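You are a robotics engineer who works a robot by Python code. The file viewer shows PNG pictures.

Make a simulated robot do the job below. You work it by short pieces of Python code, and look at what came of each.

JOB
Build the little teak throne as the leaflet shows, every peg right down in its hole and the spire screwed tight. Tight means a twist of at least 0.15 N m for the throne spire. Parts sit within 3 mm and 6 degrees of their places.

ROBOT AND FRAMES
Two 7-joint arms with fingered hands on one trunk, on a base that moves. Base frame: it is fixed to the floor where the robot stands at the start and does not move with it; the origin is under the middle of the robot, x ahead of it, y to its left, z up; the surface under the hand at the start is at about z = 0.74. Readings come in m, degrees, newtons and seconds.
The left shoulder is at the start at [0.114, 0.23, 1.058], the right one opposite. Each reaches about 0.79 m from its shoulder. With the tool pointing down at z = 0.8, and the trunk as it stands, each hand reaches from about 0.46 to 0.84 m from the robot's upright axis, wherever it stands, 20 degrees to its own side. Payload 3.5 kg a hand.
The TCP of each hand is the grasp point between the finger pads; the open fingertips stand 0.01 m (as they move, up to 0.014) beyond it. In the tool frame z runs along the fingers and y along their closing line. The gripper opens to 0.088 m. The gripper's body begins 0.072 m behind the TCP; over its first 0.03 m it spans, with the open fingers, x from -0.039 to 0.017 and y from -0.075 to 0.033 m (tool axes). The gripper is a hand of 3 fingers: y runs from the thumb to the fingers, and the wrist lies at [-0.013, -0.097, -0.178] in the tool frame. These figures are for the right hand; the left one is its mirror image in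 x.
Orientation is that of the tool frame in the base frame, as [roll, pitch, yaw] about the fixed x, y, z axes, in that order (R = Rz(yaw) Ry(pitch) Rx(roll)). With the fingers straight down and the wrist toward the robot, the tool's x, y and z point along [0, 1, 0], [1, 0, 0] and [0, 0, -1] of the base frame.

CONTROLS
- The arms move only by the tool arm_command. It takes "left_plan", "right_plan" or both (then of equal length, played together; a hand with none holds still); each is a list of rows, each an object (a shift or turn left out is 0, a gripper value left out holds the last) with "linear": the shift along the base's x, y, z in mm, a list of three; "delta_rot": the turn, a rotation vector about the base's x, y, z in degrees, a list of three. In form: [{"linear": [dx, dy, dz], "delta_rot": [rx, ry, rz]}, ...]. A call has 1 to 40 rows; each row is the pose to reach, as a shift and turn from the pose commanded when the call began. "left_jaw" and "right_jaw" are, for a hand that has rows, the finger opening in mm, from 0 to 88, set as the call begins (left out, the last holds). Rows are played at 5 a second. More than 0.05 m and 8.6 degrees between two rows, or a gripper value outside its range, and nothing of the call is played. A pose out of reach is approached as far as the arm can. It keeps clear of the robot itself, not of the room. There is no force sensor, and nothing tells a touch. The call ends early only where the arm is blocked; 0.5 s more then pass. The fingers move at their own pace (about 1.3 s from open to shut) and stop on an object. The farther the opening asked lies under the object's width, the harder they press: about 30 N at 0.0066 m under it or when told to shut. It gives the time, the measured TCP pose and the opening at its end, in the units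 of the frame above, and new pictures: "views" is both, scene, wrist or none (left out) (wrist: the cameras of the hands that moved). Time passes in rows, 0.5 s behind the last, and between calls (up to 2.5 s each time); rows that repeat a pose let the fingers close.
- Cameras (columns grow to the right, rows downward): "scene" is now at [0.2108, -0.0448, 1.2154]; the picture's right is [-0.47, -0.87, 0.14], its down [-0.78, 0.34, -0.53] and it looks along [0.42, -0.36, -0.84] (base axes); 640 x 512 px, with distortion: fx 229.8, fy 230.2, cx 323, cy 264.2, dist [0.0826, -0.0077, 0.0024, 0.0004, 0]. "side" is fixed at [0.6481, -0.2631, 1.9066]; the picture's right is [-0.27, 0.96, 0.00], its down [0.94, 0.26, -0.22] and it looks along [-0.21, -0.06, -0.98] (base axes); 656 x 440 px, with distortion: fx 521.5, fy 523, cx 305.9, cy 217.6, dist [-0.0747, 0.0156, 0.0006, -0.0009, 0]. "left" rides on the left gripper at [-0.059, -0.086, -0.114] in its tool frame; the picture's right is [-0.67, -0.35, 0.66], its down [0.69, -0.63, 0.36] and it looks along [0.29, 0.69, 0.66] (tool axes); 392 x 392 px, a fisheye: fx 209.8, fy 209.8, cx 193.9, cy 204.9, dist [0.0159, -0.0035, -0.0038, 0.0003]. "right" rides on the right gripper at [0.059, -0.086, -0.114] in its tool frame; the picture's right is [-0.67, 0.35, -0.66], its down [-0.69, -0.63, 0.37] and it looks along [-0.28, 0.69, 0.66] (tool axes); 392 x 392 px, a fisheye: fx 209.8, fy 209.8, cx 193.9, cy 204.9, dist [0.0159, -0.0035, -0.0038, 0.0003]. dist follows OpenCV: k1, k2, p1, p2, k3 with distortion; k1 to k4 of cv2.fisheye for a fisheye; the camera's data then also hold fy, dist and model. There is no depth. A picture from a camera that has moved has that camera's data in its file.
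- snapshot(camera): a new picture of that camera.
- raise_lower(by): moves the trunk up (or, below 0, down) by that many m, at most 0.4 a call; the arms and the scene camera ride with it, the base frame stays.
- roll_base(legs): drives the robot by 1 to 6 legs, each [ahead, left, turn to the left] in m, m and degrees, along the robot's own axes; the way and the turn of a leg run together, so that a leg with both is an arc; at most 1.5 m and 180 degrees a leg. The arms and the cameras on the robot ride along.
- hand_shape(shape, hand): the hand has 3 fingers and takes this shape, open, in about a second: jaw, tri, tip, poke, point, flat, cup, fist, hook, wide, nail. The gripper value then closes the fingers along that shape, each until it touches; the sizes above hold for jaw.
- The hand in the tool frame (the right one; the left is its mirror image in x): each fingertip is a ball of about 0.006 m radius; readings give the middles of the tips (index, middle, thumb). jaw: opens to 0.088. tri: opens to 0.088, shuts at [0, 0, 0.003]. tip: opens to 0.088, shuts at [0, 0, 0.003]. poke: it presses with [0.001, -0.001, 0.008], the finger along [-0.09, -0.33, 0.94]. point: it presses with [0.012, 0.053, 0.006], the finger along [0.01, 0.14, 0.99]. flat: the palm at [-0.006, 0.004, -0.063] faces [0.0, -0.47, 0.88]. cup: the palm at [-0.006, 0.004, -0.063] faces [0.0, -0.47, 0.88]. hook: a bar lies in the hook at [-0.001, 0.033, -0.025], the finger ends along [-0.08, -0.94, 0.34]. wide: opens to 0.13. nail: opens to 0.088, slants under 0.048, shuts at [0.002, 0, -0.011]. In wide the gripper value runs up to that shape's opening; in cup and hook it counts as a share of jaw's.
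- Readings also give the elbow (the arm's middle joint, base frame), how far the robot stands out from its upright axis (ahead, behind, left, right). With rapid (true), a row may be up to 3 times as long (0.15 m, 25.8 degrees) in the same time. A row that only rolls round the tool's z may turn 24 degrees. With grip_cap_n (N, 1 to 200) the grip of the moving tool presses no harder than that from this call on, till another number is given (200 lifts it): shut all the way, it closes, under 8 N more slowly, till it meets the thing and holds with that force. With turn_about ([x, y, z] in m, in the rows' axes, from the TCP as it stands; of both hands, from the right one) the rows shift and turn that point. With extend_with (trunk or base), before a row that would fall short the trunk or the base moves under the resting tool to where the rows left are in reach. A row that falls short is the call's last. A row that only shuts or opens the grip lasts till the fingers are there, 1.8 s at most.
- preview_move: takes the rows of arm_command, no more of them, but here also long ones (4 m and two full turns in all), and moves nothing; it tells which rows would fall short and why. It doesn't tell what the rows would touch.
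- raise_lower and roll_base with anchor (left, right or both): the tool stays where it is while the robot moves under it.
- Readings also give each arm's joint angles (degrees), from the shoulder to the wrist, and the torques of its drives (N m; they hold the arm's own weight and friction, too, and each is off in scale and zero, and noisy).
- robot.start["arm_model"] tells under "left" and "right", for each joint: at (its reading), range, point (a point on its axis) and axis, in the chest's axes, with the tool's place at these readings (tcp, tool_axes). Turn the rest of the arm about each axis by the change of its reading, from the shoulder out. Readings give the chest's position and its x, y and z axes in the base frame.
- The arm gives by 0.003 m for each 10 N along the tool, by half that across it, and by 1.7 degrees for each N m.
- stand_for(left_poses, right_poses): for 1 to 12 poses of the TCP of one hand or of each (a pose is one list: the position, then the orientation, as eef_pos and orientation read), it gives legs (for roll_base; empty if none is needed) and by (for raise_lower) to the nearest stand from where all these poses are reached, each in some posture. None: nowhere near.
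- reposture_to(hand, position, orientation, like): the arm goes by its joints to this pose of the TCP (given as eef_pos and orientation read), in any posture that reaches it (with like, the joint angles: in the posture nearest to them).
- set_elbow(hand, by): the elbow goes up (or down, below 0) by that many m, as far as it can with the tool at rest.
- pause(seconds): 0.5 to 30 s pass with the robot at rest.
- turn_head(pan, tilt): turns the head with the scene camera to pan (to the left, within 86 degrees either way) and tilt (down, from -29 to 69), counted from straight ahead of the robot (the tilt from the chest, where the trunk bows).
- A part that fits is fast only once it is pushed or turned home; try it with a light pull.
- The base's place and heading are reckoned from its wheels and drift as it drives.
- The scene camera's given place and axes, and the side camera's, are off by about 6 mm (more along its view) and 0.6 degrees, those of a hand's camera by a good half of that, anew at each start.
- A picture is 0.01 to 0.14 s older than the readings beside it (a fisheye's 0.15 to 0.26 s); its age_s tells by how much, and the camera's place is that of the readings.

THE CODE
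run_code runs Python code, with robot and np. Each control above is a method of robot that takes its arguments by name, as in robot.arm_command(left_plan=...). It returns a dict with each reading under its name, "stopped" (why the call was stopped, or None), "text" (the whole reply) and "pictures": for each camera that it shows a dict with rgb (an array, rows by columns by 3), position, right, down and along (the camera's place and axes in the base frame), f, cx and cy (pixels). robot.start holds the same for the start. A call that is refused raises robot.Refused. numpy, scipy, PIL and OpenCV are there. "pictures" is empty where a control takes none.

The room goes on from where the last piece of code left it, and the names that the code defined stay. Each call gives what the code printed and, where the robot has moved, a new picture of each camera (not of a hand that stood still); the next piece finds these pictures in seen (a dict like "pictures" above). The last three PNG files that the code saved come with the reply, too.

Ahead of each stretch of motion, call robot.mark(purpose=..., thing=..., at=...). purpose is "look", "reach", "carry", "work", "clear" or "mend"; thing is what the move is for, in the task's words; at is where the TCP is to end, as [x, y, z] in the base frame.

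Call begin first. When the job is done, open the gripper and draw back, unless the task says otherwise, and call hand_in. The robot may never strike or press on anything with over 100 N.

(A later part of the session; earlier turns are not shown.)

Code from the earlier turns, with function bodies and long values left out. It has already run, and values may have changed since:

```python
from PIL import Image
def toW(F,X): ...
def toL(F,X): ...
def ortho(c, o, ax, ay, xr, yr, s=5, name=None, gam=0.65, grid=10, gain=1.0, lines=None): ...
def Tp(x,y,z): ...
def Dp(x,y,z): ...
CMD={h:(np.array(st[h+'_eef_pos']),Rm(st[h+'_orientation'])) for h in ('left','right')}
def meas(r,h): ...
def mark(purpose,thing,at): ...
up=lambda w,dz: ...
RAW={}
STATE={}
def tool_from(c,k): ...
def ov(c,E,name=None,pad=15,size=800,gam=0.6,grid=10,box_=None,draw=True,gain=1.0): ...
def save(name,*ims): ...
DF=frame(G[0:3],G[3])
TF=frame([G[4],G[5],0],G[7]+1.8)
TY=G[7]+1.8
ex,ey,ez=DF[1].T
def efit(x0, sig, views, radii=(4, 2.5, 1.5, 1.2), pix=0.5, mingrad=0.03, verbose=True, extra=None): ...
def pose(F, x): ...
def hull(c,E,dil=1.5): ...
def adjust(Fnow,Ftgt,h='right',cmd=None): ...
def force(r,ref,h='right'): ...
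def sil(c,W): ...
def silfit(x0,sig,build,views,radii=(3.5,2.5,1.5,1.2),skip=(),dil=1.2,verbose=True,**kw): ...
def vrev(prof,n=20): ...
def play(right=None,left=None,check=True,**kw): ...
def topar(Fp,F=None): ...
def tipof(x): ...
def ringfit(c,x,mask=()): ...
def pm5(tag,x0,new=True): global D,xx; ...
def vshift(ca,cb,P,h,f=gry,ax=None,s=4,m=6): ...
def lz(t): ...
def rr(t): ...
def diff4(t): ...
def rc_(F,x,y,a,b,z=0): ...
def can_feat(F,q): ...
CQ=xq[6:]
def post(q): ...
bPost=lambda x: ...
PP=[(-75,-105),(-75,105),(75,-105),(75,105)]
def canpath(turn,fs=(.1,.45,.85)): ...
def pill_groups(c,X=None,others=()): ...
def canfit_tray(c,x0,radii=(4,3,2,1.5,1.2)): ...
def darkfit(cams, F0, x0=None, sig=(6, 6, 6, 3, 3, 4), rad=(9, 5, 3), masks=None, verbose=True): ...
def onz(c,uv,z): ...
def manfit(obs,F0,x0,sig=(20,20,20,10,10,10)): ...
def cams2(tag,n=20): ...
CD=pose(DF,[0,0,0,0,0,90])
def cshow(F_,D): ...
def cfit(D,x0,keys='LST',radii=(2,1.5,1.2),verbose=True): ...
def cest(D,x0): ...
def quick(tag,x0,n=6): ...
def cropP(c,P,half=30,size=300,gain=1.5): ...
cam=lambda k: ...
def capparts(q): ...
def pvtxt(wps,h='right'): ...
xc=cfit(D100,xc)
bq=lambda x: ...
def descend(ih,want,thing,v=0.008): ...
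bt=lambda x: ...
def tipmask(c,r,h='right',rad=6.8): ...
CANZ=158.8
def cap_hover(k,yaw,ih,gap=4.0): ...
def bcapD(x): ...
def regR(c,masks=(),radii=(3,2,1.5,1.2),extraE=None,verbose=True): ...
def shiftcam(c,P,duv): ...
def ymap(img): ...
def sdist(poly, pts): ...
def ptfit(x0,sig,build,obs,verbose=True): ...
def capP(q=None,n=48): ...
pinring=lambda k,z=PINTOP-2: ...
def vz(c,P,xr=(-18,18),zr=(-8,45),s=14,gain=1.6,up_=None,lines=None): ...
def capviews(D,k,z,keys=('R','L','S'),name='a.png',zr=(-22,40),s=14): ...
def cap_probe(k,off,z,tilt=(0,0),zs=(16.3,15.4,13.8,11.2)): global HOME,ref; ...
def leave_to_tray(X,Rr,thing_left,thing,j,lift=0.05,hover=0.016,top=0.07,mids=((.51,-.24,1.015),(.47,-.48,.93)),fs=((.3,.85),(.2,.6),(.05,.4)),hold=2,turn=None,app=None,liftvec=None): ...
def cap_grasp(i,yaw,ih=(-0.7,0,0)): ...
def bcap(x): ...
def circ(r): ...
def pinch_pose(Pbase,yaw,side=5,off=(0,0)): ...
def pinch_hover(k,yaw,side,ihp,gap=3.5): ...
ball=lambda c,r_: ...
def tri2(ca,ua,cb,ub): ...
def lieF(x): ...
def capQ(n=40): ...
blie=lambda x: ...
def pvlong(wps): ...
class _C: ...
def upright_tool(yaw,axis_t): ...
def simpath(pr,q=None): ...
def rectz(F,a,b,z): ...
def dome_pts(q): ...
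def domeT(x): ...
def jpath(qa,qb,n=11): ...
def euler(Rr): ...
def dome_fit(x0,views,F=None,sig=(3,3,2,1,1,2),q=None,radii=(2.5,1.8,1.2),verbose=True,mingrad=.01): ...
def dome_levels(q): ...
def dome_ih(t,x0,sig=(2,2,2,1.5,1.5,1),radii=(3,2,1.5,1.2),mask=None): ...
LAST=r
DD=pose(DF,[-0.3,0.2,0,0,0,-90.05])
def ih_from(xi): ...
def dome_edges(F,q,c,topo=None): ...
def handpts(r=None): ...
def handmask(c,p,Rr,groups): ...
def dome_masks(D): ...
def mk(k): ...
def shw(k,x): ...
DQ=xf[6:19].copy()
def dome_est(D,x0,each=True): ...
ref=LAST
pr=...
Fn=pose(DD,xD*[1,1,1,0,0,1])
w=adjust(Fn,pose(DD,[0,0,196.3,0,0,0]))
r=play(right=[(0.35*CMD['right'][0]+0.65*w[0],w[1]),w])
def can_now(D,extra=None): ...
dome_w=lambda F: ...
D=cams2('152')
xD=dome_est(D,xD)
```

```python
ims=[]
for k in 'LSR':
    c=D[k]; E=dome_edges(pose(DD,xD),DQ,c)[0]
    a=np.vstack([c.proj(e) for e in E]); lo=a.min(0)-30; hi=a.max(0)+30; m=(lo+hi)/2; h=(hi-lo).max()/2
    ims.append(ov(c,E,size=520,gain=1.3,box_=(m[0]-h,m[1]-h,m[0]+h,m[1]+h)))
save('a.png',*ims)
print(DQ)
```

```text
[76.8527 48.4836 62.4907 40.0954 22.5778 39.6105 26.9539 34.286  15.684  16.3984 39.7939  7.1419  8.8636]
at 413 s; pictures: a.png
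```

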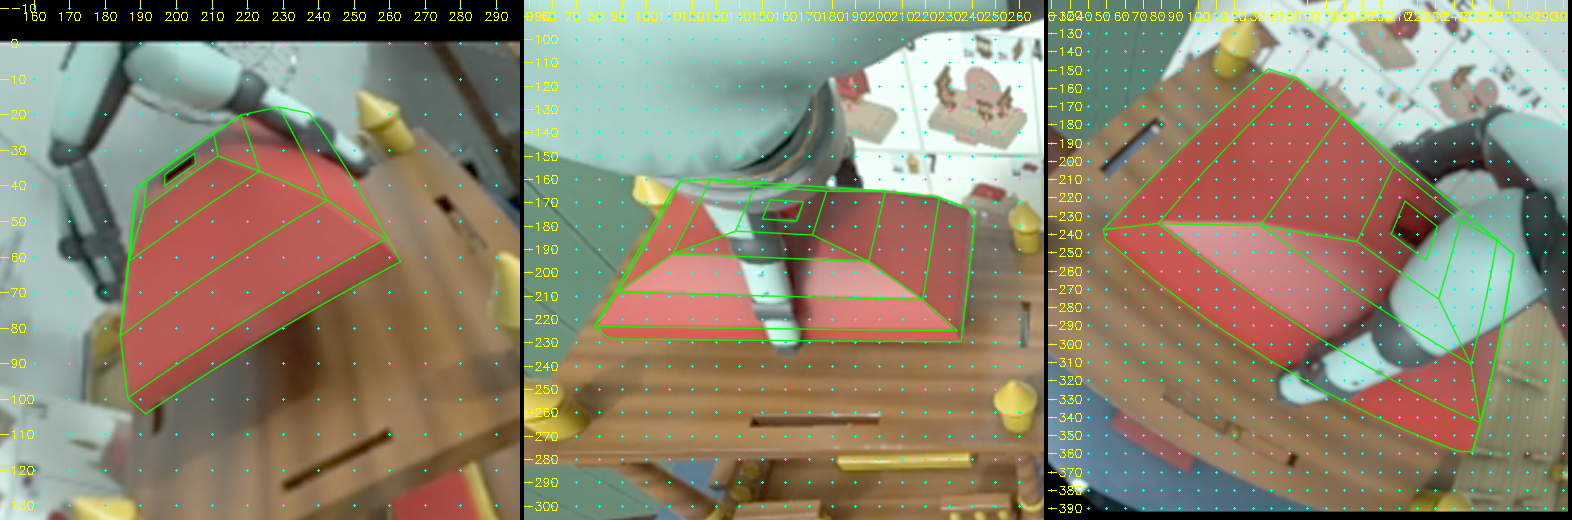

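```python
ref=LAST
Fn=pose(DD,[-0.7,-0.4,195.6,0.15,-1.5,0.1])
HOME=adjust(Fn,pose(DD,[0.07,0.0,CANZ,0,0,-0.1]))
mark('carry','dome',up(HOME,0.003)[0])
zs=[195.8,195.0,192.5,190.0]
r=play(right=[up(HOME,(z-CANZ)/1000) for z in zs]); print(force(r,ref))
D=cams2('153'); xD=dome_est(D,[0,0,190.5,0,0,0])
```

```text
t=413.9 right pos [ 0.5004 -0.0097  0.9768] err [0.5 0.3 0.8] rot [-0.04  0.3   0.06] w 89.4 tq [12.51, 3.51, 5.73, -2.46, -0.62, -0.25, 0.02] stop None
[-0.89  0.48 -0.2  -0.06 -0.16 -0.02]
L 14 [ 0.01  0.18 -1.05 -0.15 -0.24 -0.  ] 0.05
S 8 [-0.09  0.34  0.1   0.01  0.01  0.04] 0.07
LST [ -0.02  -0.06 190.88  -0.11  -0.47   0.06]
L [  1.86   0.29 191.27  -0.35  -0.08  -0.34]
S [  0.22  -0.18 190.83  -0.43  -0.59  -0.23]
T [  0.29   0.14 190.87   0.47  -1.9    0.48]
R [ -0.56  -0.92 190.08  -2.     0.58   0.33]
at 414 s; pictures: scene, right, side
```

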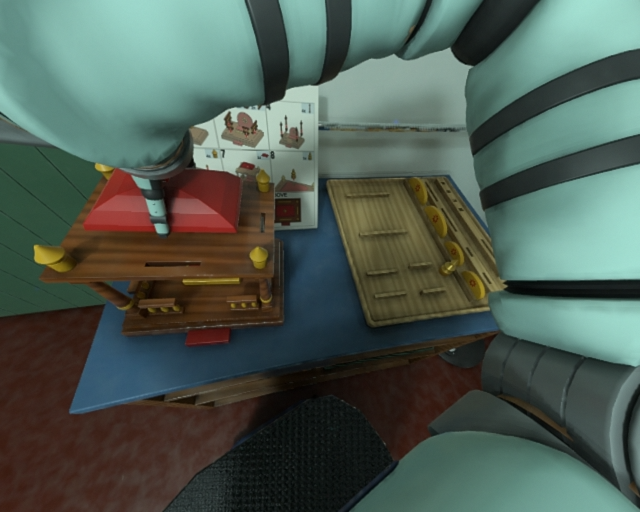

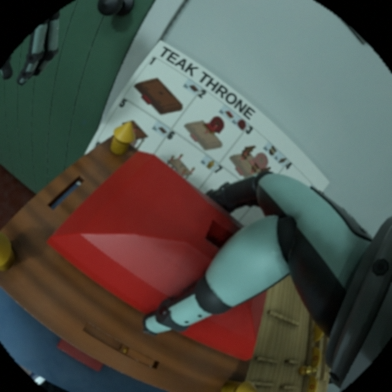

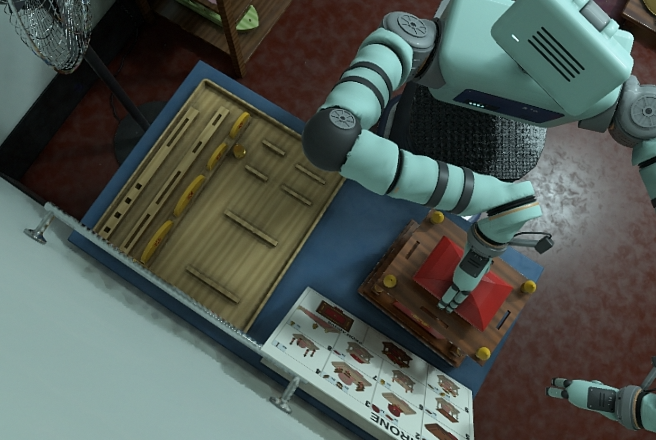

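```python
zs=[186,181,176,171,167,164.0]
r=play(right=[up(HOME,(z-CANZ)/1000) for z in zs]); print(force(r,ref))
D=cams2('154'); xD=dome_est(D,[0,0,165,0,0,0])
p,Rr=meas(LAST,'right'); print([(toL(DF,p+Rr@np.array(t))*1000).round(1) for t in LAST['right_fingertips']])
```

```text
t=415.6 right pos [ 0.5004 -0.01    0.9503] err [0.5 0.  0.3] rot [-0.11  0.11  0.03] w 89.4 tq [11.71, 3.07, 5.34, -2.17, -0.43, -0.09, 0.01] stop None
[-1.07  0.81 -1.97 -0.05 -0.17 -0.02]
L 15 [-0.18  0.03 -1.45 -0.19 -0.27  0.04] 0.06
S 7 [-0.12  0.41  0.11 -0.02 -0.01  0.06] 0.09
LST [  0.54   0.04 164.99  -0.26   0.29  -0.03]
L [ -0.9   -0.48 165.19  -0.55   0.93  -0.13]
S [  0.69  -0.14 164.93  -0.71  -0.18  -0.39]
T [  0.98   0.29 165.01   0.31  -1.43   0.39]
R [  0.9   -0.27 164.85  -0.73  -0.28  -0.61]
[array([ 53.8,   5.7, 169.5]), array([ 53.1,  -7.4, 165.1]), array([-52.5,   1.8, 169.4])]
at 416 s; pictures: scene, right, side
```

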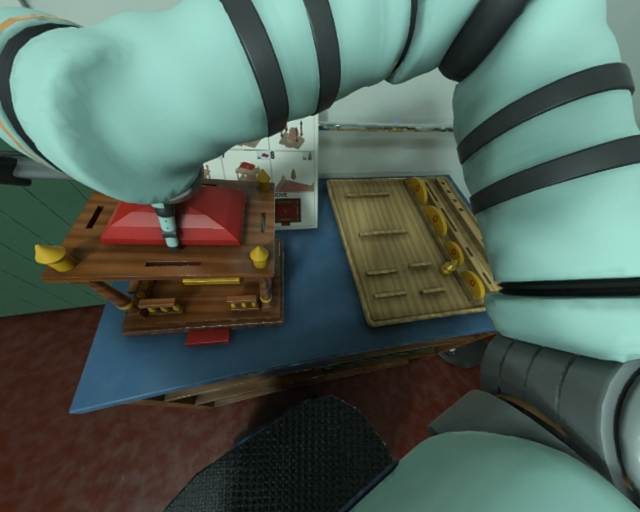

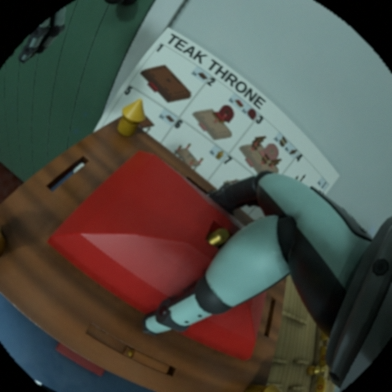

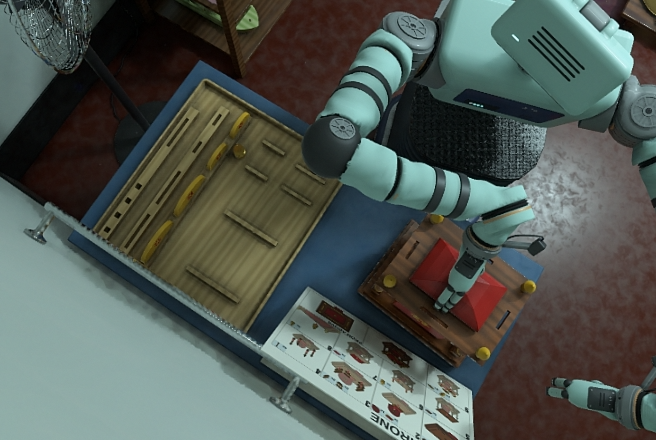

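```python
w=up(CMD['right'],0.012); mark('clear','dome',w[0])
r=play(right=[CMD['right'],CMD['right'],up(CMD['right'],0.004),w],rj=104)
D=cams2('155'); xD=dome_est(D,[0,0,159,0,0,0])
ims=[]
for k in 'LSR':
    c=D[k]; E=dome_edges(pose(DD,[0,0,CANZ,0,0,0]),DQ,c)[0]
    a=np.vstack([c.proj(e) for e in E]); lo=a.min(0)-10; hi=a.max(0)+10; m=(lo+hi)/2; h=(hi-lo).max()/2
    ims.append(ov(c,E,size=520,gain=1.3,box_=(m[0]-h,m[1]-h,m[0]+h,m[1]+h)))
save('a.png',*ims)
```

```text
t=417.7 right pos [ 0.4997 -0.0089  0.9629] err [-0.2  1.1  0.9] rot [-0.04  0.3   0.06] w 98.7 tq [12.3, 3.22, 5.37, -2.61, -0.42, -0.19, -0.05] stop None
L 15 [-0.12 -0.04 -0.95 -0.16 -0.26  0.01] 0.05
S 10 [-0.14  0.51 -0.27  0.01  0.    0.02] 0.1
LST [  0.82  -0.   157.89   0.15   0.13  -0.14]
L [ -0.25   0.   157.94   0.34   0.6    0.22]
S [  0.68  -0.06 157.83  -0.21  -0.3   -0.24]
T [  1.38   0.27 157.89   1.23  -0.61   0.01]
R [  0.05   0.31 157.59  -1.3    0.59  -0.04]
at 418 s; pictures: scene, right, side, a.png
```

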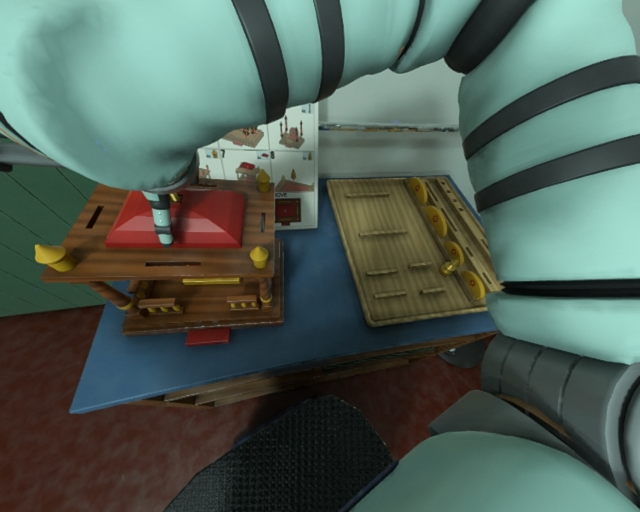

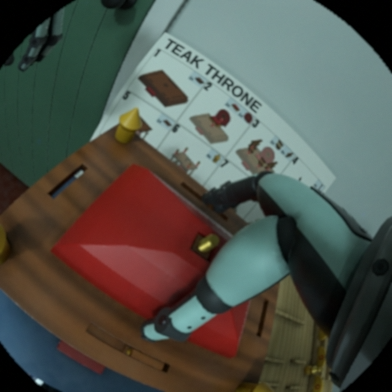

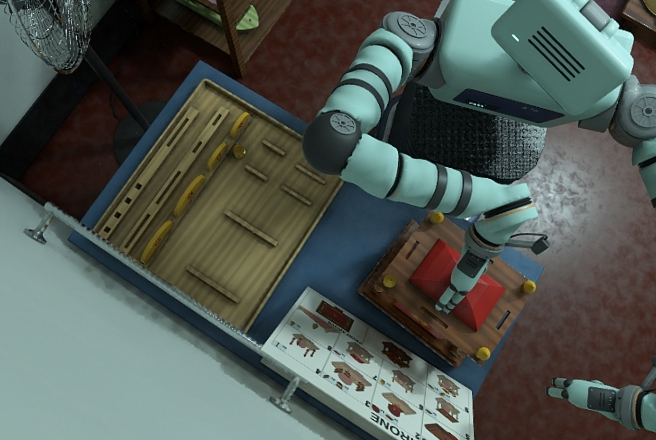

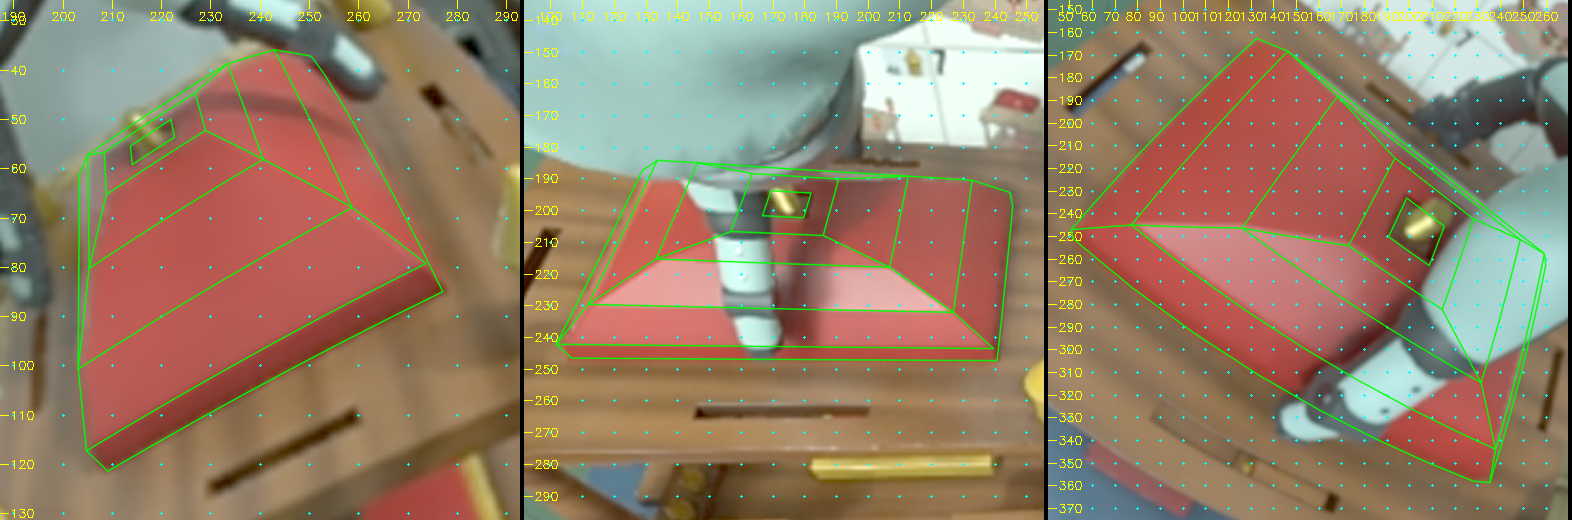

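```python
PS=Tp(-207,-120,780)
L_=[]
for k in RAW:
    if k[0]!='R': continue
    c=cam(k); d=PS-c.p; dist=np.linalg.norm(d); uv=c.proj(PS[None])[0]
    if 10<uv[0]<382 and 10<uv[1]<382 and dist<0.26: L_.append((round(dist,3),k,uv.round(0).tolist(),round(np.degrees(np.arcsin(-d[2]/dist)),0),round(np.degrees(np.arctan2(d[1],d[0]))-TY)))
for l in sorted(L_): print(l)
```

```text
(np.float64(0.094), 'R109', [98.0, 348.0], np.float64(71.0), -85)
(np.float64(0.094), 'R110', [98.0, 347.0], np.float64(71.0), -85)
(np.float64(0.101), 'R111', [105.0, 356.0], np.float64(68.0), -87)
(np.float64(0.114), 'R112', [103.0, 351.0], np.float64(69.0), -85)
(np.float64(0.136), 'R2', [188.0, 344.0], np.float64(50.0), 14)
(np.float64(0.137), 'R3', [188.0, 345.0], np.float64(50.0), 14)
(np.float64(0.164), 'R24', [58.0, 338.0], np.float64(78.0), 147)
(np.float64(0.168), 'R1', [152.0, 340.0], np.float64(59.0), 12)
(np.float64(0.19), 'R20', [149.0, 381.0], np.float64(56.0), 172)
(np.float64(0.223), 'R134', [256.0, 96.0], np.float64(4.0), 32)
(np.float64(0.223), 'R135', [256.0, 96.0], np.float64(4.0), 32)
(np.float64(0.224), 'R136', [249.0, 98.0], np.float64(6.0), 32)
(np.float64(0.226), 'R133', [236.0, 96.0], np.float64(9.0), 32)
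(np.float64(0.236), 'R130', [210.0, 114.0], np.float64(24.0), 43)
(np.float64(0.236), 'R131', [210.0, 114.0], np.float64(24.0), 43)
(np.float64(0.242), 'R129', [200.0, 124.0], np.float64(27.0), 43)
at 418 s; pictures: none, as the robot has not moved
```

```python
P0=Tp(-207,-120,745.5)
def vrect(c,P,xr=(-25,25),zr=(-8,70),s=7,gain=1.6,lines=None):
    d=P-c.p; d[2]=0; d/=np.linalg.norm(d); u=np.array([0,0,1.]); rt=np.cross(d,u)
    return ortho(c,P,rt,u,xr,zr,s=s,gain=gain,grid=5,lines=lines)
save('a.png',*[vrect(cam(k),P0) for k in ['R134','R136','R133','R130']])
save('b.png',*[vz(cam(k),Tp(-207,-120,770),(-25,25),(-35,35),7) for k in ['R2','R3','R1','R20']])
save('c.png',*[vz(cam(k),Tp(-207,-120,770),(-25,25),(-35,35),7) for k in ['R109','R111','R112','R24']])
```

```text
elev 52.7 dist 0.144 right(dais) [ 0.33 -0.95  0.  ]
elev 52.7 dist 0.144 right(dais) [ 0.32 -0.95  0.  ]
elev 61.0 dist 0.176 right(dais) [ 0.3  -0.95  0.  ]
elev 57.2 dist 0.198 right(dais) [0.05 1.   0.  ]
elev 72.4 dist 0.103 right(dais) [-0.98 -0.18  0.  ]
elev 69.8 dist 0.11 right(dais) [-0.99 -0.15  0.  ]
elev 70.8 dist 0.124 right(dais) [-0.98 -0.19  0.  ]
elev 78.7 dist 0.174 right(dais) [0.46 0.89 0.  ]
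at 418 s; pictures: a.png, b.png, c.png
```

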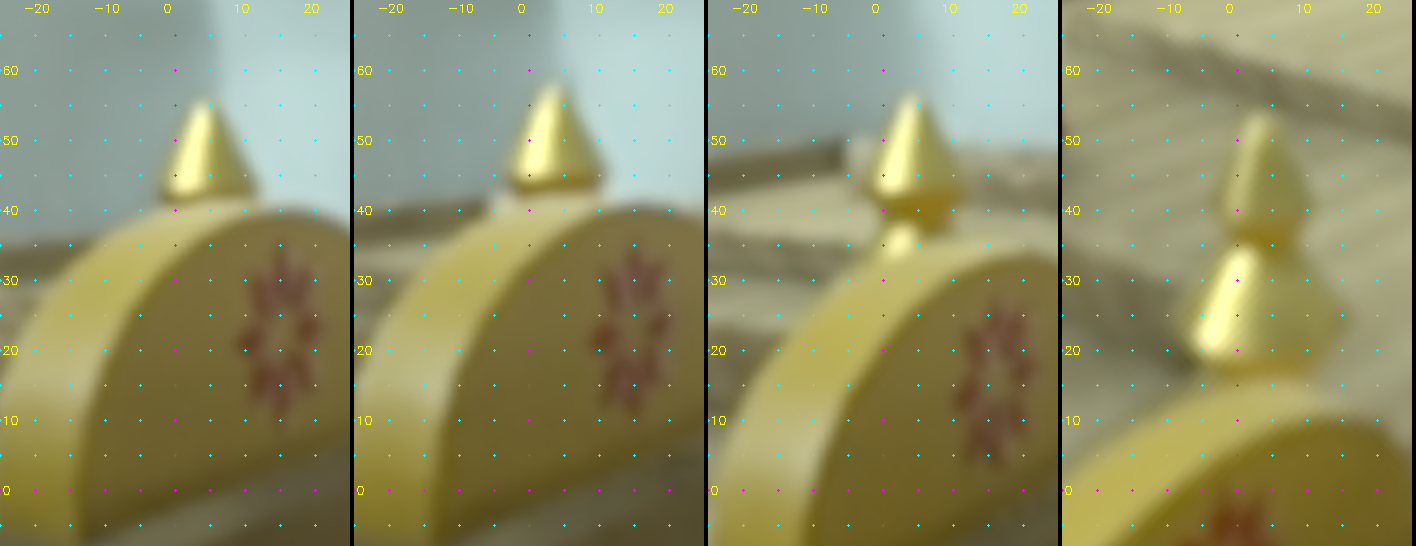

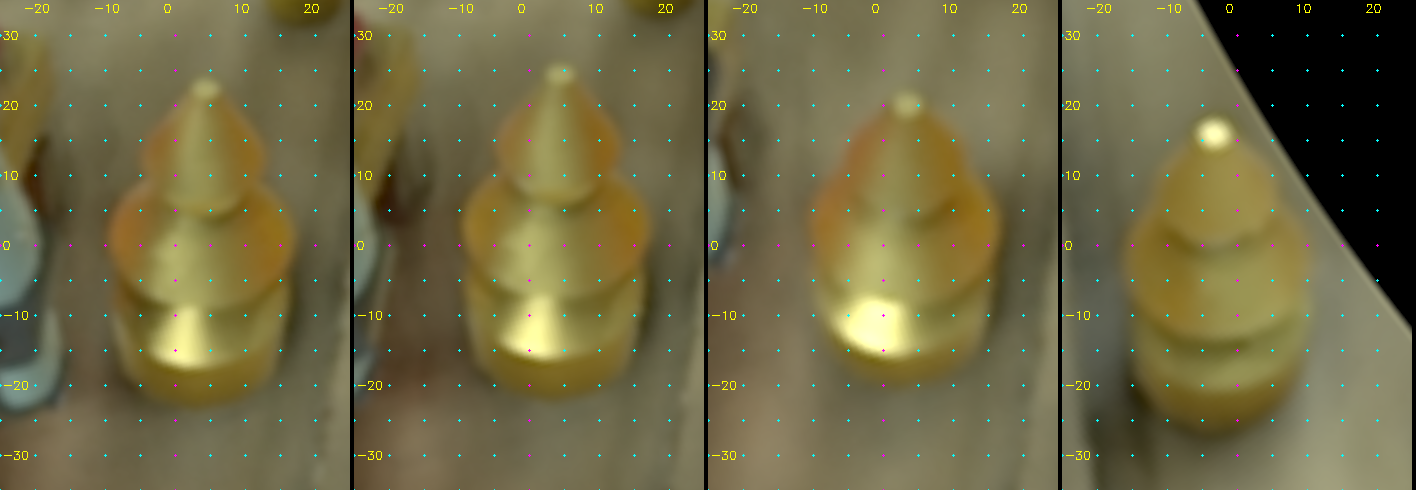

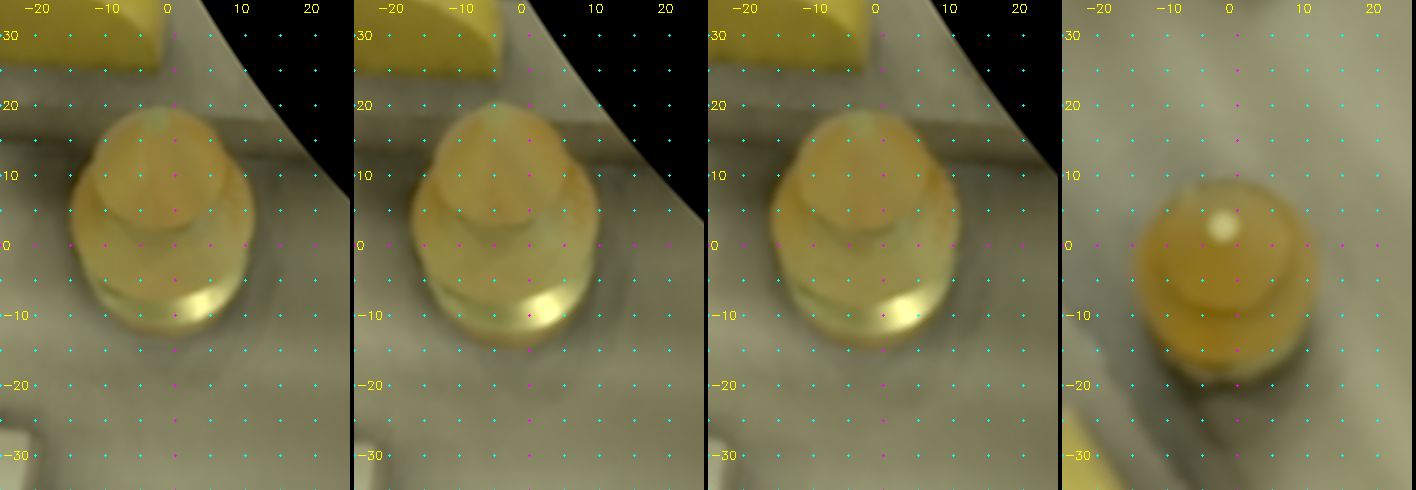

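```python
c=cam('R155'); 
print(LAST['text'])
for t in ['113','114','115','125','126','137','138','139','92','93','80','81']:
    if t in STATE: 
        r_=STATE[t][0]; print(t,r_['right_shape'],r_['right_gripper_width'],(np.array(r_['right_fingertips'])*1000).round(1).tolist(), r_['right_orientation'])
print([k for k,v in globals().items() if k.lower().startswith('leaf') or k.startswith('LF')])
# leaflet plane
o=Dp(158,0,7); u=Dp(255,0,190)-o; u/=np.linalg.norm(u); rt=-ey
best=[]
for k in RAW:
    if k[0] in 'RL':
        c=cam(k); P=o+u*0.10+rt*0.08; uv=c.proj(P[None])[0]; d=np.linalg.norm(P-c.p)
        if 60<uv[0]<330 and 60<uv[1]<330: best.append((round(float(d),3),k))
print(sorted(best)[:20])
```

```text
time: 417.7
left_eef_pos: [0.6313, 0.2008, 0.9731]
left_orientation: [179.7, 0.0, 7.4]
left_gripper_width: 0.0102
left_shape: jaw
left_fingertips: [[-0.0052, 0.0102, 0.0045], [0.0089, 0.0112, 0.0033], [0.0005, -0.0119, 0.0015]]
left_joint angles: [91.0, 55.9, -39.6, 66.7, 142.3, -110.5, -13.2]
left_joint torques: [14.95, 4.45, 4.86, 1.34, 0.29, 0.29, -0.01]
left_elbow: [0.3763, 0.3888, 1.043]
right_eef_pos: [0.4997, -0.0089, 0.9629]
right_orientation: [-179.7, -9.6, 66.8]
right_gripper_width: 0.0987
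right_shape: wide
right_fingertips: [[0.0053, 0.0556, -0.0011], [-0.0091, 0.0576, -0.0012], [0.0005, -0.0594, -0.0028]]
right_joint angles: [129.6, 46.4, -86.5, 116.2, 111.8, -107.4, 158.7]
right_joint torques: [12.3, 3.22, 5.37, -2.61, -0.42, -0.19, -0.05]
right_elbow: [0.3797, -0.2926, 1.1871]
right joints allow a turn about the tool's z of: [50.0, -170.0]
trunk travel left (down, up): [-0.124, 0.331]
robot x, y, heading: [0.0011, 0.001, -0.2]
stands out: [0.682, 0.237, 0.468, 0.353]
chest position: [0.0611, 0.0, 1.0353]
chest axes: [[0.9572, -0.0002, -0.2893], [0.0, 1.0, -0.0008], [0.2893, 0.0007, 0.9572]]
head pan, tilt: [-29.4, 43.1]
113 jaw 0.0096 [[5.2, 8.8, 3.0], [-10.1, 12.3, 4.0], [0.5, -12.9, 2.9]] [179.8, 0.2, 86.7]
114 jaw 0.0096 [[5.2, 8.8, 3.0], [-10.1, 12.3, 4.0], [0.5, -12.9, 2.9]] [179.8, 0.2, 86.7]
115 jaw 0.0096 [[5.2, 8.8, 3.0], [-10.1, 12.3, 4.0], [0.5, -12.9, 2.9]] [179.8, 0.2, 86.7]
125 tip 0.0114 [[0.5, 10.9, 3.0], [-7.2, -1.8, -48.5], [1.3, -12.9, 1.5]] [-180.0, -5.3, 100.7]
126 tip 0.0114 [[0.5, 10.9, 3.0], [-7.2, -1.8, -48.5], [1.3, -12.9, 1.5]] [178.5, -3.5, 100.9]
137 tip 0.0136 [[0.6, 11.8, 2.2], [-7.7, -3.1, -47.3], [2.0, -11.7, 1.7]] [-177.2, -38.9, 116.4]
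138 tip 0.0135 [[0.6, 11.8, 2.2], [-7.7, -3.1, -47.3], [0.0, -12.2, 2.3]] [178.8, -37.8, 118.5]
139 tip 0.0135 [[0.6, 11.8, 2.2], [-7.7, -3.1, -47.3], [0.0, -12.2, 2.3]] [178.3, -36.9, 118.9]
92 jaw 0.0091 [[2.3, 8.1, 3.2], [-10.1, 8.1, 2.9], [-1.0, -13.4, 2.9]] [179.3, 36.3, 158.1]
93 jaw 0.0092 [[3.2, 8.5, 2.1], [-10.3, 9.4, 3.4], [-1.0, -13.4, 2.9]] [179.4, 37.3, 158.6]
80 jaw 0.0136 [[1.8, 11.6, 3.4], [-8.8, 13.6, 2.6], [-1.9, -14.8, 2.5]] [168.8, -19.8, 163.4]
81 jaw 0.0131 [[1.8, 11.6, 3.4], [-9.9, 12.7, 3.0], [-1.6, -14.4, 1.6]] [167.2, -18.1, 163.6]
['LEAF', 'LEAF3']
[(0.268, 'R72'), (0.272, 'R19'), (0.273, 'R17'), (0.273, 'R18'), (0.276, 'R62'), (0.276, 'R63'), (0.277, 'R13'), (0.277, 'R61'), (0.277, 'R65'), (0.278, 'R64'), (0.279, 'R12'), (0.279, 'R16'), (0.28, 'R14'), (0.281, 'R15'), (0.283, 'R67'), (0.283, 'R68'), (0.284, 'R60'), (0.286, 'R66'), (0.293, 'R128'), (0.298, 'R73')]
at 418 s; pictures: none, as the robot has not moved
```

```python
ims=[ortho(cam(k),o,rt,u,(-60,220),(0,150),s=3.5,gain=1.0,grid=0) for k in ['R72','R19']]
Image.fromarray(np.vstack(ims)).save('a.png')
ims=[]
for t in ['114','81','126']:
    c=cam('L'+t); p,Rr=tool_from(RAW['R'+t],'R'); d=p-c.p; d/=np.linalg.norm(d); print(t,(Rr.T@d).round(2))
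    ims.append(ortho(c,p,Rr[:,1]*(1 if np.cross(d,[0,0,1])@Rr[:,1]>0 else -1),-Rr[:,2],(-45,45),(-25,85),s=5.5,gain=1.3,grid=10))
save('b.png',*ims)
```

```text
114 [-0.76 -0.36  0.54]
81 [ 0.22 -0.97 -0.14]
126 [-0.95 -0.25  0.19]
at 418 s; pictures: a.png, b.png
```

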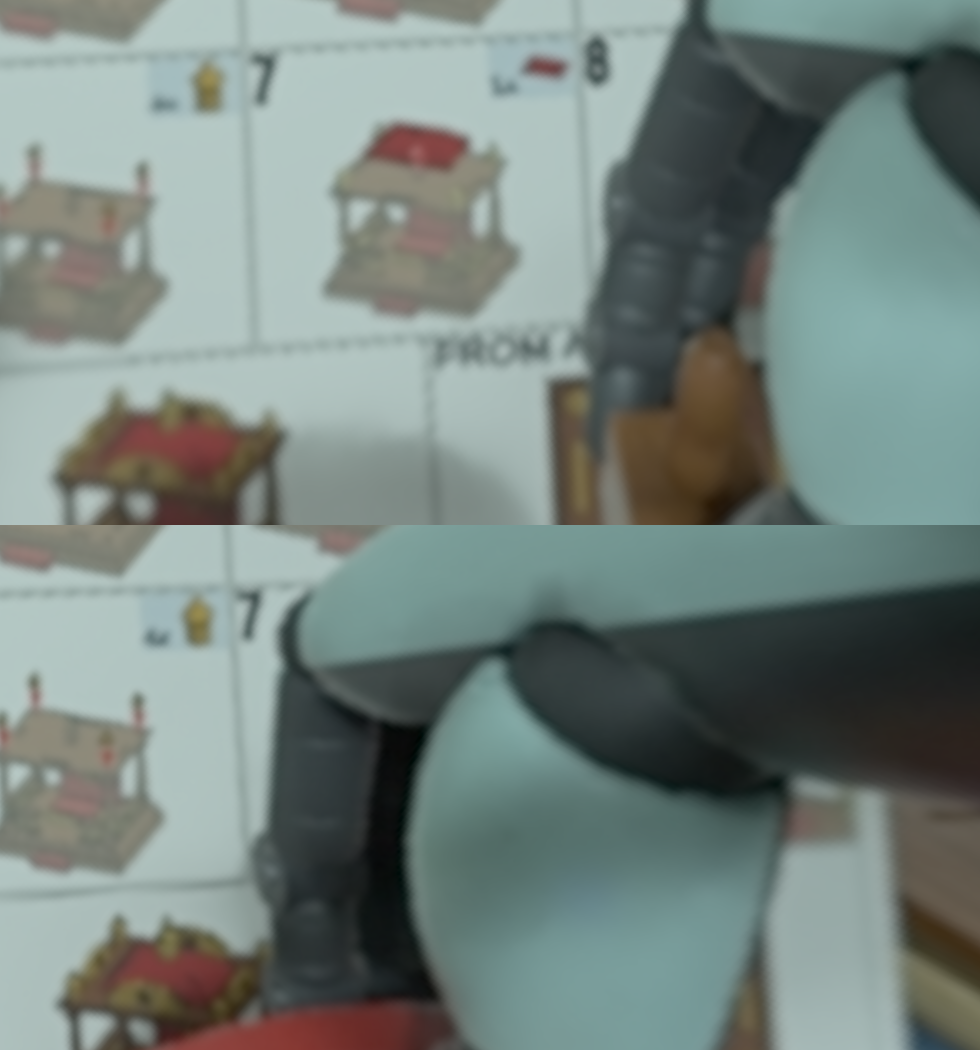

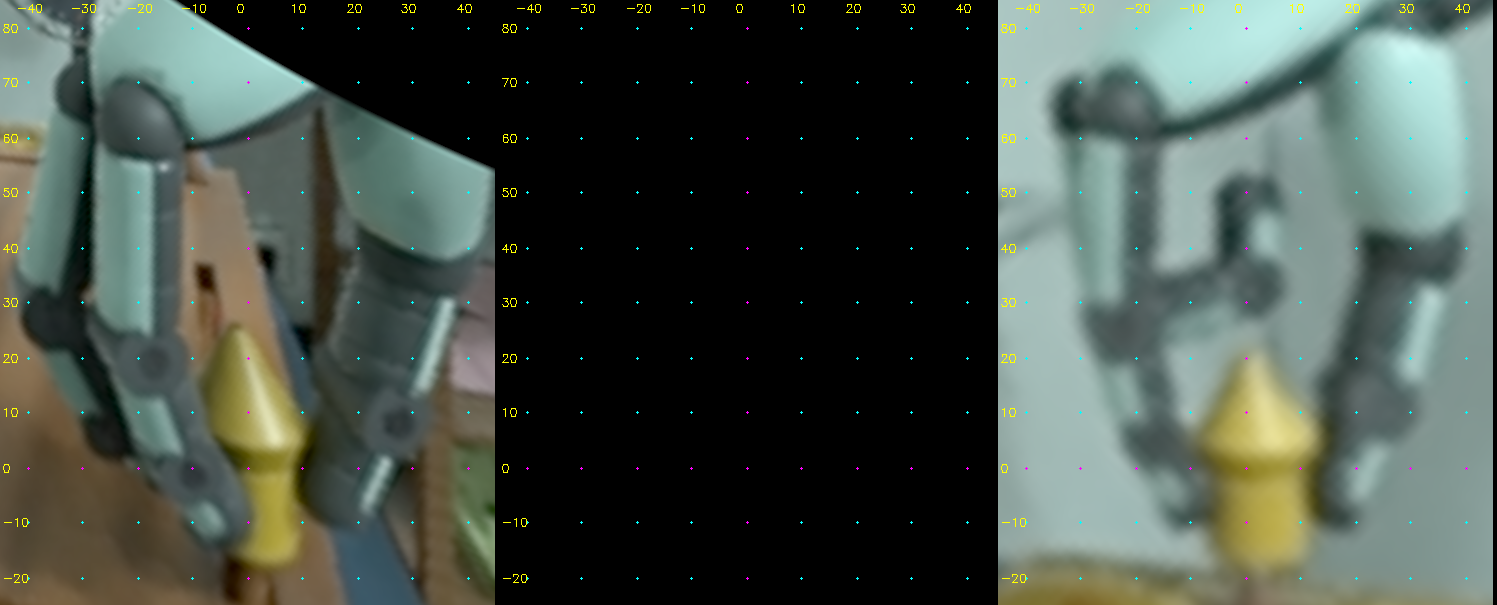

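```python
P8=o+u*0.105+rt*0.15
best=[]
for k in RAW:
    if k[0] in 'RL':
        c=cam(k); uv=c.proj(P8[None])[0]; d=np.linalg.norm(P8-c.p)
        if 25<uv[0]<365 and 25<uv[1]<365 and not(k[0]=='R' and uv[0]>170 and uv[1]>150): best.append((round(float(d),3),k))
best=sorted(best); print(best[:24])
ks=[b[1] for b in best[:24:2]]
ims=[ortho(cam(k),o,rt,u,(90,220),(50,160),s=3,gain=1.0,grid=0) for k in ks]
Image.fromarray(np.vstack([np.hstack(ims[i:i+4]) for i in range(0,12,4)])).save('a.png')
```

```text
[(0.515, 'L1'), (0.515, 'L24'), (0.516, 'L10'), (0.516, 'L26'), (0.516, 'L28'), (0.516, 'L36'), (0.516, 'L37'), (0.516, 'L38'), (0.516, 'L4'), (0.516, 'L5'), (0.516, 'L6'), (0.516, 'L60'), (0.516, 'L61'), (0.516, 'L62'), (0.516, 'L63'), (0.516, 'L64'), (0.516, 'L65'), (0.516, 'L66'), (0.516, 'L67'), (0.516, 'L68'), (0.516, 'L69'), (0.516, 'L7'), (0.516, 'L70'), (0.516, 'L71')]
at 418 s; pictures: a.png
```

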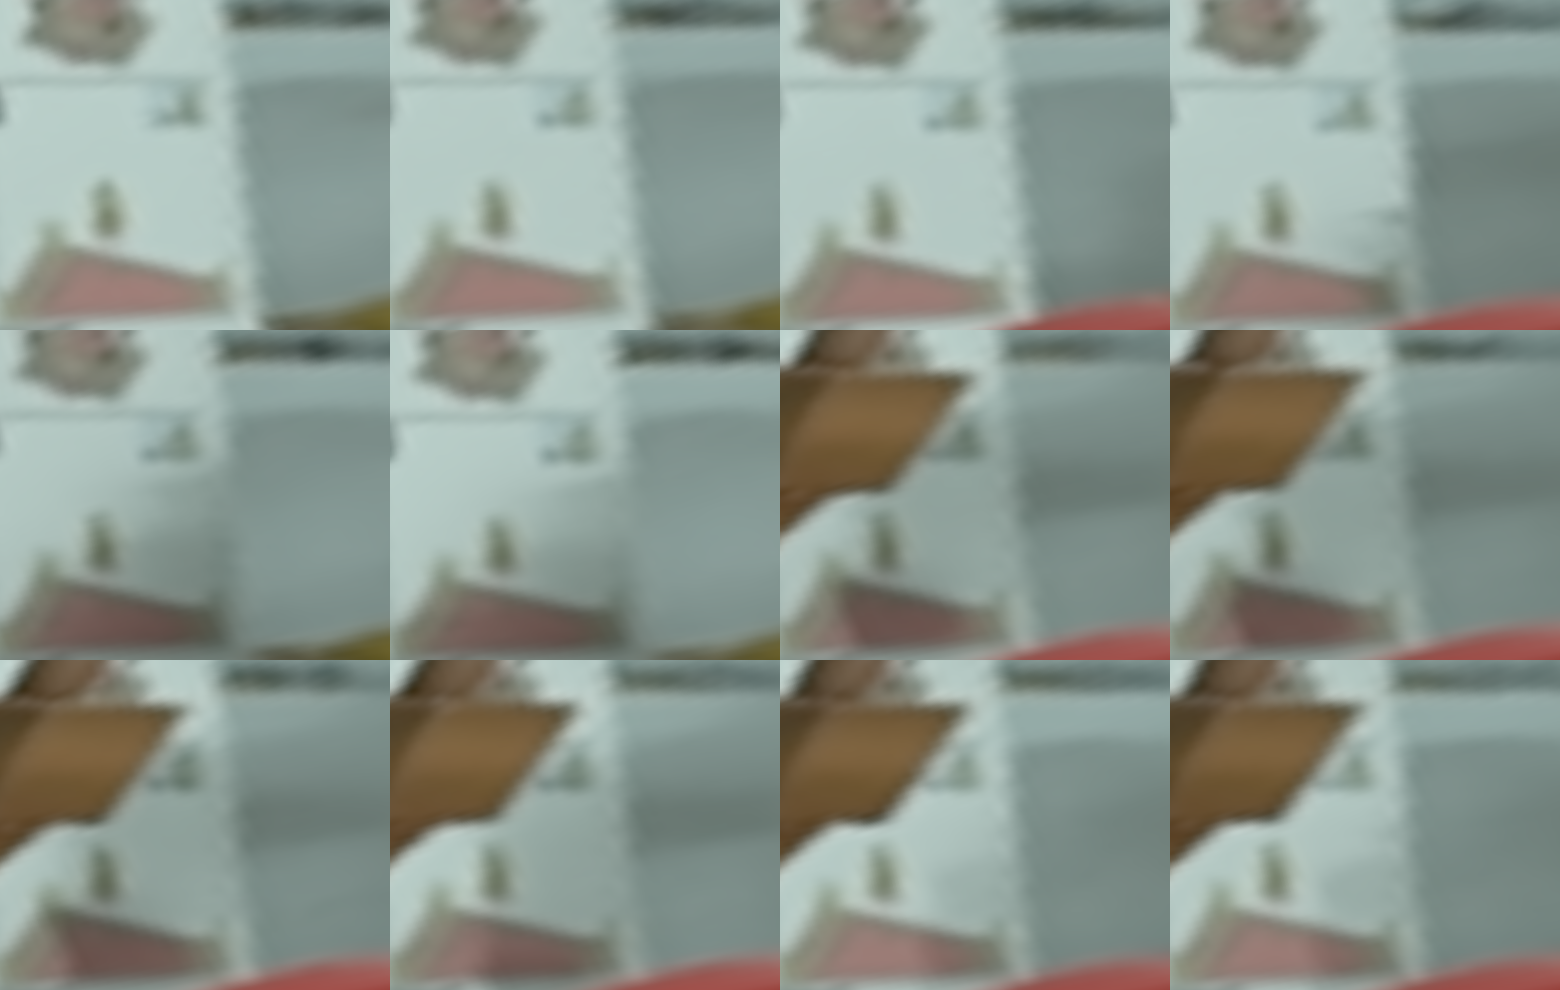

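```python
def sp_pcs(q,n=28):
    r0,h0,r1,z1,r2,z2,r3,z3,r4,z4,r5,z5=q
    return [vrev([(r0,0),(r0,h0),(r1,z1)],n),vrev([(r1,z1),(r2,z2),(r3,z3)],n),vrev([(r3,z3),(r4,z4),(r5,z5)],n)]
def sp_rings(q):
    r0,h0,r1,z1,r2,z2,r3,z3,r4,z4,r5,z5=q; return [(r0,0),(r0,h0),(r2,z2),(r4,z4),(r5,z5)]
SQ=np.array([13.2,7,8.5,15,12.6,24,5.5,36,7.6,42,1.8,57.])
TF0=(Tp(0,0,0),TF[1])
ks=['R2','R1','R20','R109','R24','R130']
offs_={}
for k in ks:
    c=cam(k)
    b=lambda x:(pose(TF0,[x[0],x[1],x[2],0,0,0]),sp_pcs(SQ))
    x=silfit([-208,-124,745.5],[3,3,.7],b,[(c,[])],verbose=False,mingrad=.01); offs_[k]=x; print(k,x.round(1))
def spv(c,F,q,s=7,xr=(-22,22),zr=(-35,35),gain=1.6,draw=True):
    P=toW(F,np.array([[0,0,.025]]))[0]; d=P-c.p; d/=np.linalg.norm(d); u_=F[1][:,2]; rt_=np.cross(d,u_); rt_/=np.linalg.norm(rt_); uu=np.cross(rt_,d)
    def pl(W):
        v=W-c.p; t=((P-c.p)@d)/(v@d); X=c.p+v*t[:,None]-P; return np.c_[X@rt_,X@uu]*1000
    E=sil(c,[toW(F,p/1000) for p in sp_pcs(q)])
    return ortho(c,P,rt_,uu,xr,zr,s=s,gain=gain,grid=5,lines=[pl(e) for e in E] if draw else None)
save('a.png',*[spv(cam(k),pose(TF0,[*offs_[k],0,0,0]),SQ,s=9,xr=(-20,20)) for k in ks[:4]])
save('b.png',*[spv(cam(k),pose(TF0,[*offs_[k],0,0,0]),SQ,s=9,xr=(-20,20)) for k in ks[4:]])
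```

```text
R2 [-208.  -123.9  745.2]
R1 [-207.5 -125.1  745.4]
R20 [-209.4 -122.9  745.5]
R109 [-206.9 -124.9  745.7]
R24 [-204.5 -123.7  745.8]
R130 [-210.7 -129.3  745.2]
at 418 s; pictures: a.png, b.png
```

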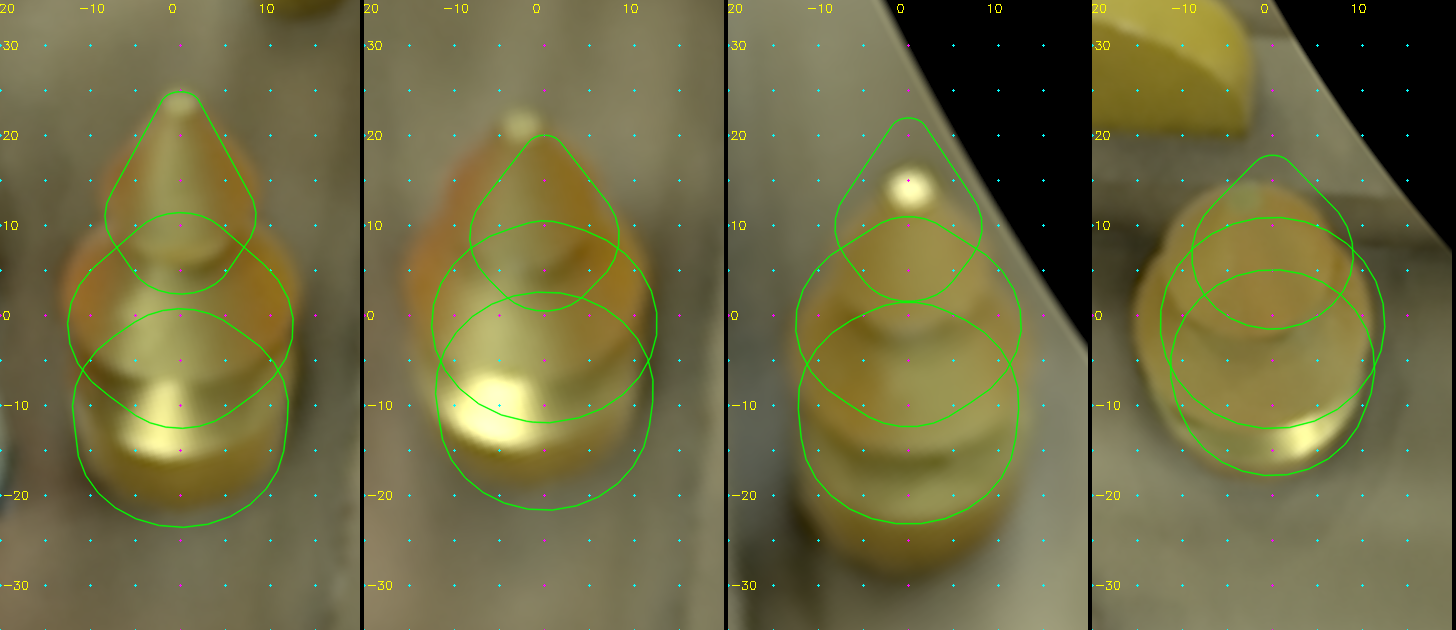

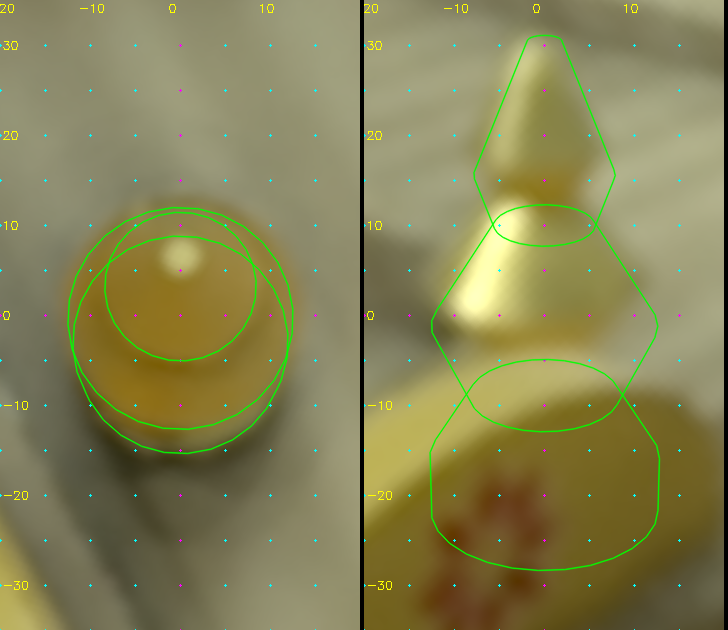

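```python
def spframe(c,F):
    P=toW(F,np.array([[0,0,.025]]))[0]; d=P-c.p; d/=np.linalg.norm(d); u_=F[1][:,2]; rt_=np.cross(d,u_); rt_/=np.linalg.norm(rt_); return P,rt_,np.cross(rt_,d)
tips={'R2':(0,23.6),'R1':(-2.5,21.1),'R20':(0.3,14.0),'R109':(-2.5,13.3),'R24':(0,6.6)}
off2={}
for k,t in tips.items():
    c=cam(k); P,r_,u_=spframe(c,pose(TF0,[*offs_[k],0,0,0])); X=P+r_*t[0]/1000+u_*t[1]/1000; v=X-c.p
    Z=0.802; Xt=c.p+v*(Z-c.p[2])/v[2]; off2[k]=np.r_[toL(TF0,Xt)[:2]*1000,745.5]; print(k,off2[k].round(1))
SQ=np.array([13.2,7,8.5,15,12.6,27,5.5,38,7.6,43,1.9,56.5])
save('a.png',*[spv(cam(k),pose(TF0,[*off2[k],0,0,0]),SQ,s=9,xr=(-17,17),zr=(-30,30)) for k in tips])
save('b.png',*[spv(cam(k),pose(TF0,[*off2[k],0,0,0]),SQ,s=9,xr=(-17,17),zr=(-30,30),draw=False,gain=2) for k in tips])
```

```text
R2 [-207.6 -123.8  745.5]
R1 [-204.7 -122.5  745.5]
R20 [-202.9 -123.4  745.5]
R109 [-205.2 -123.3  745.5]
R24 [-204.5 -123.7  745.5]
at 418 s; pictures: a.png, b.png
```

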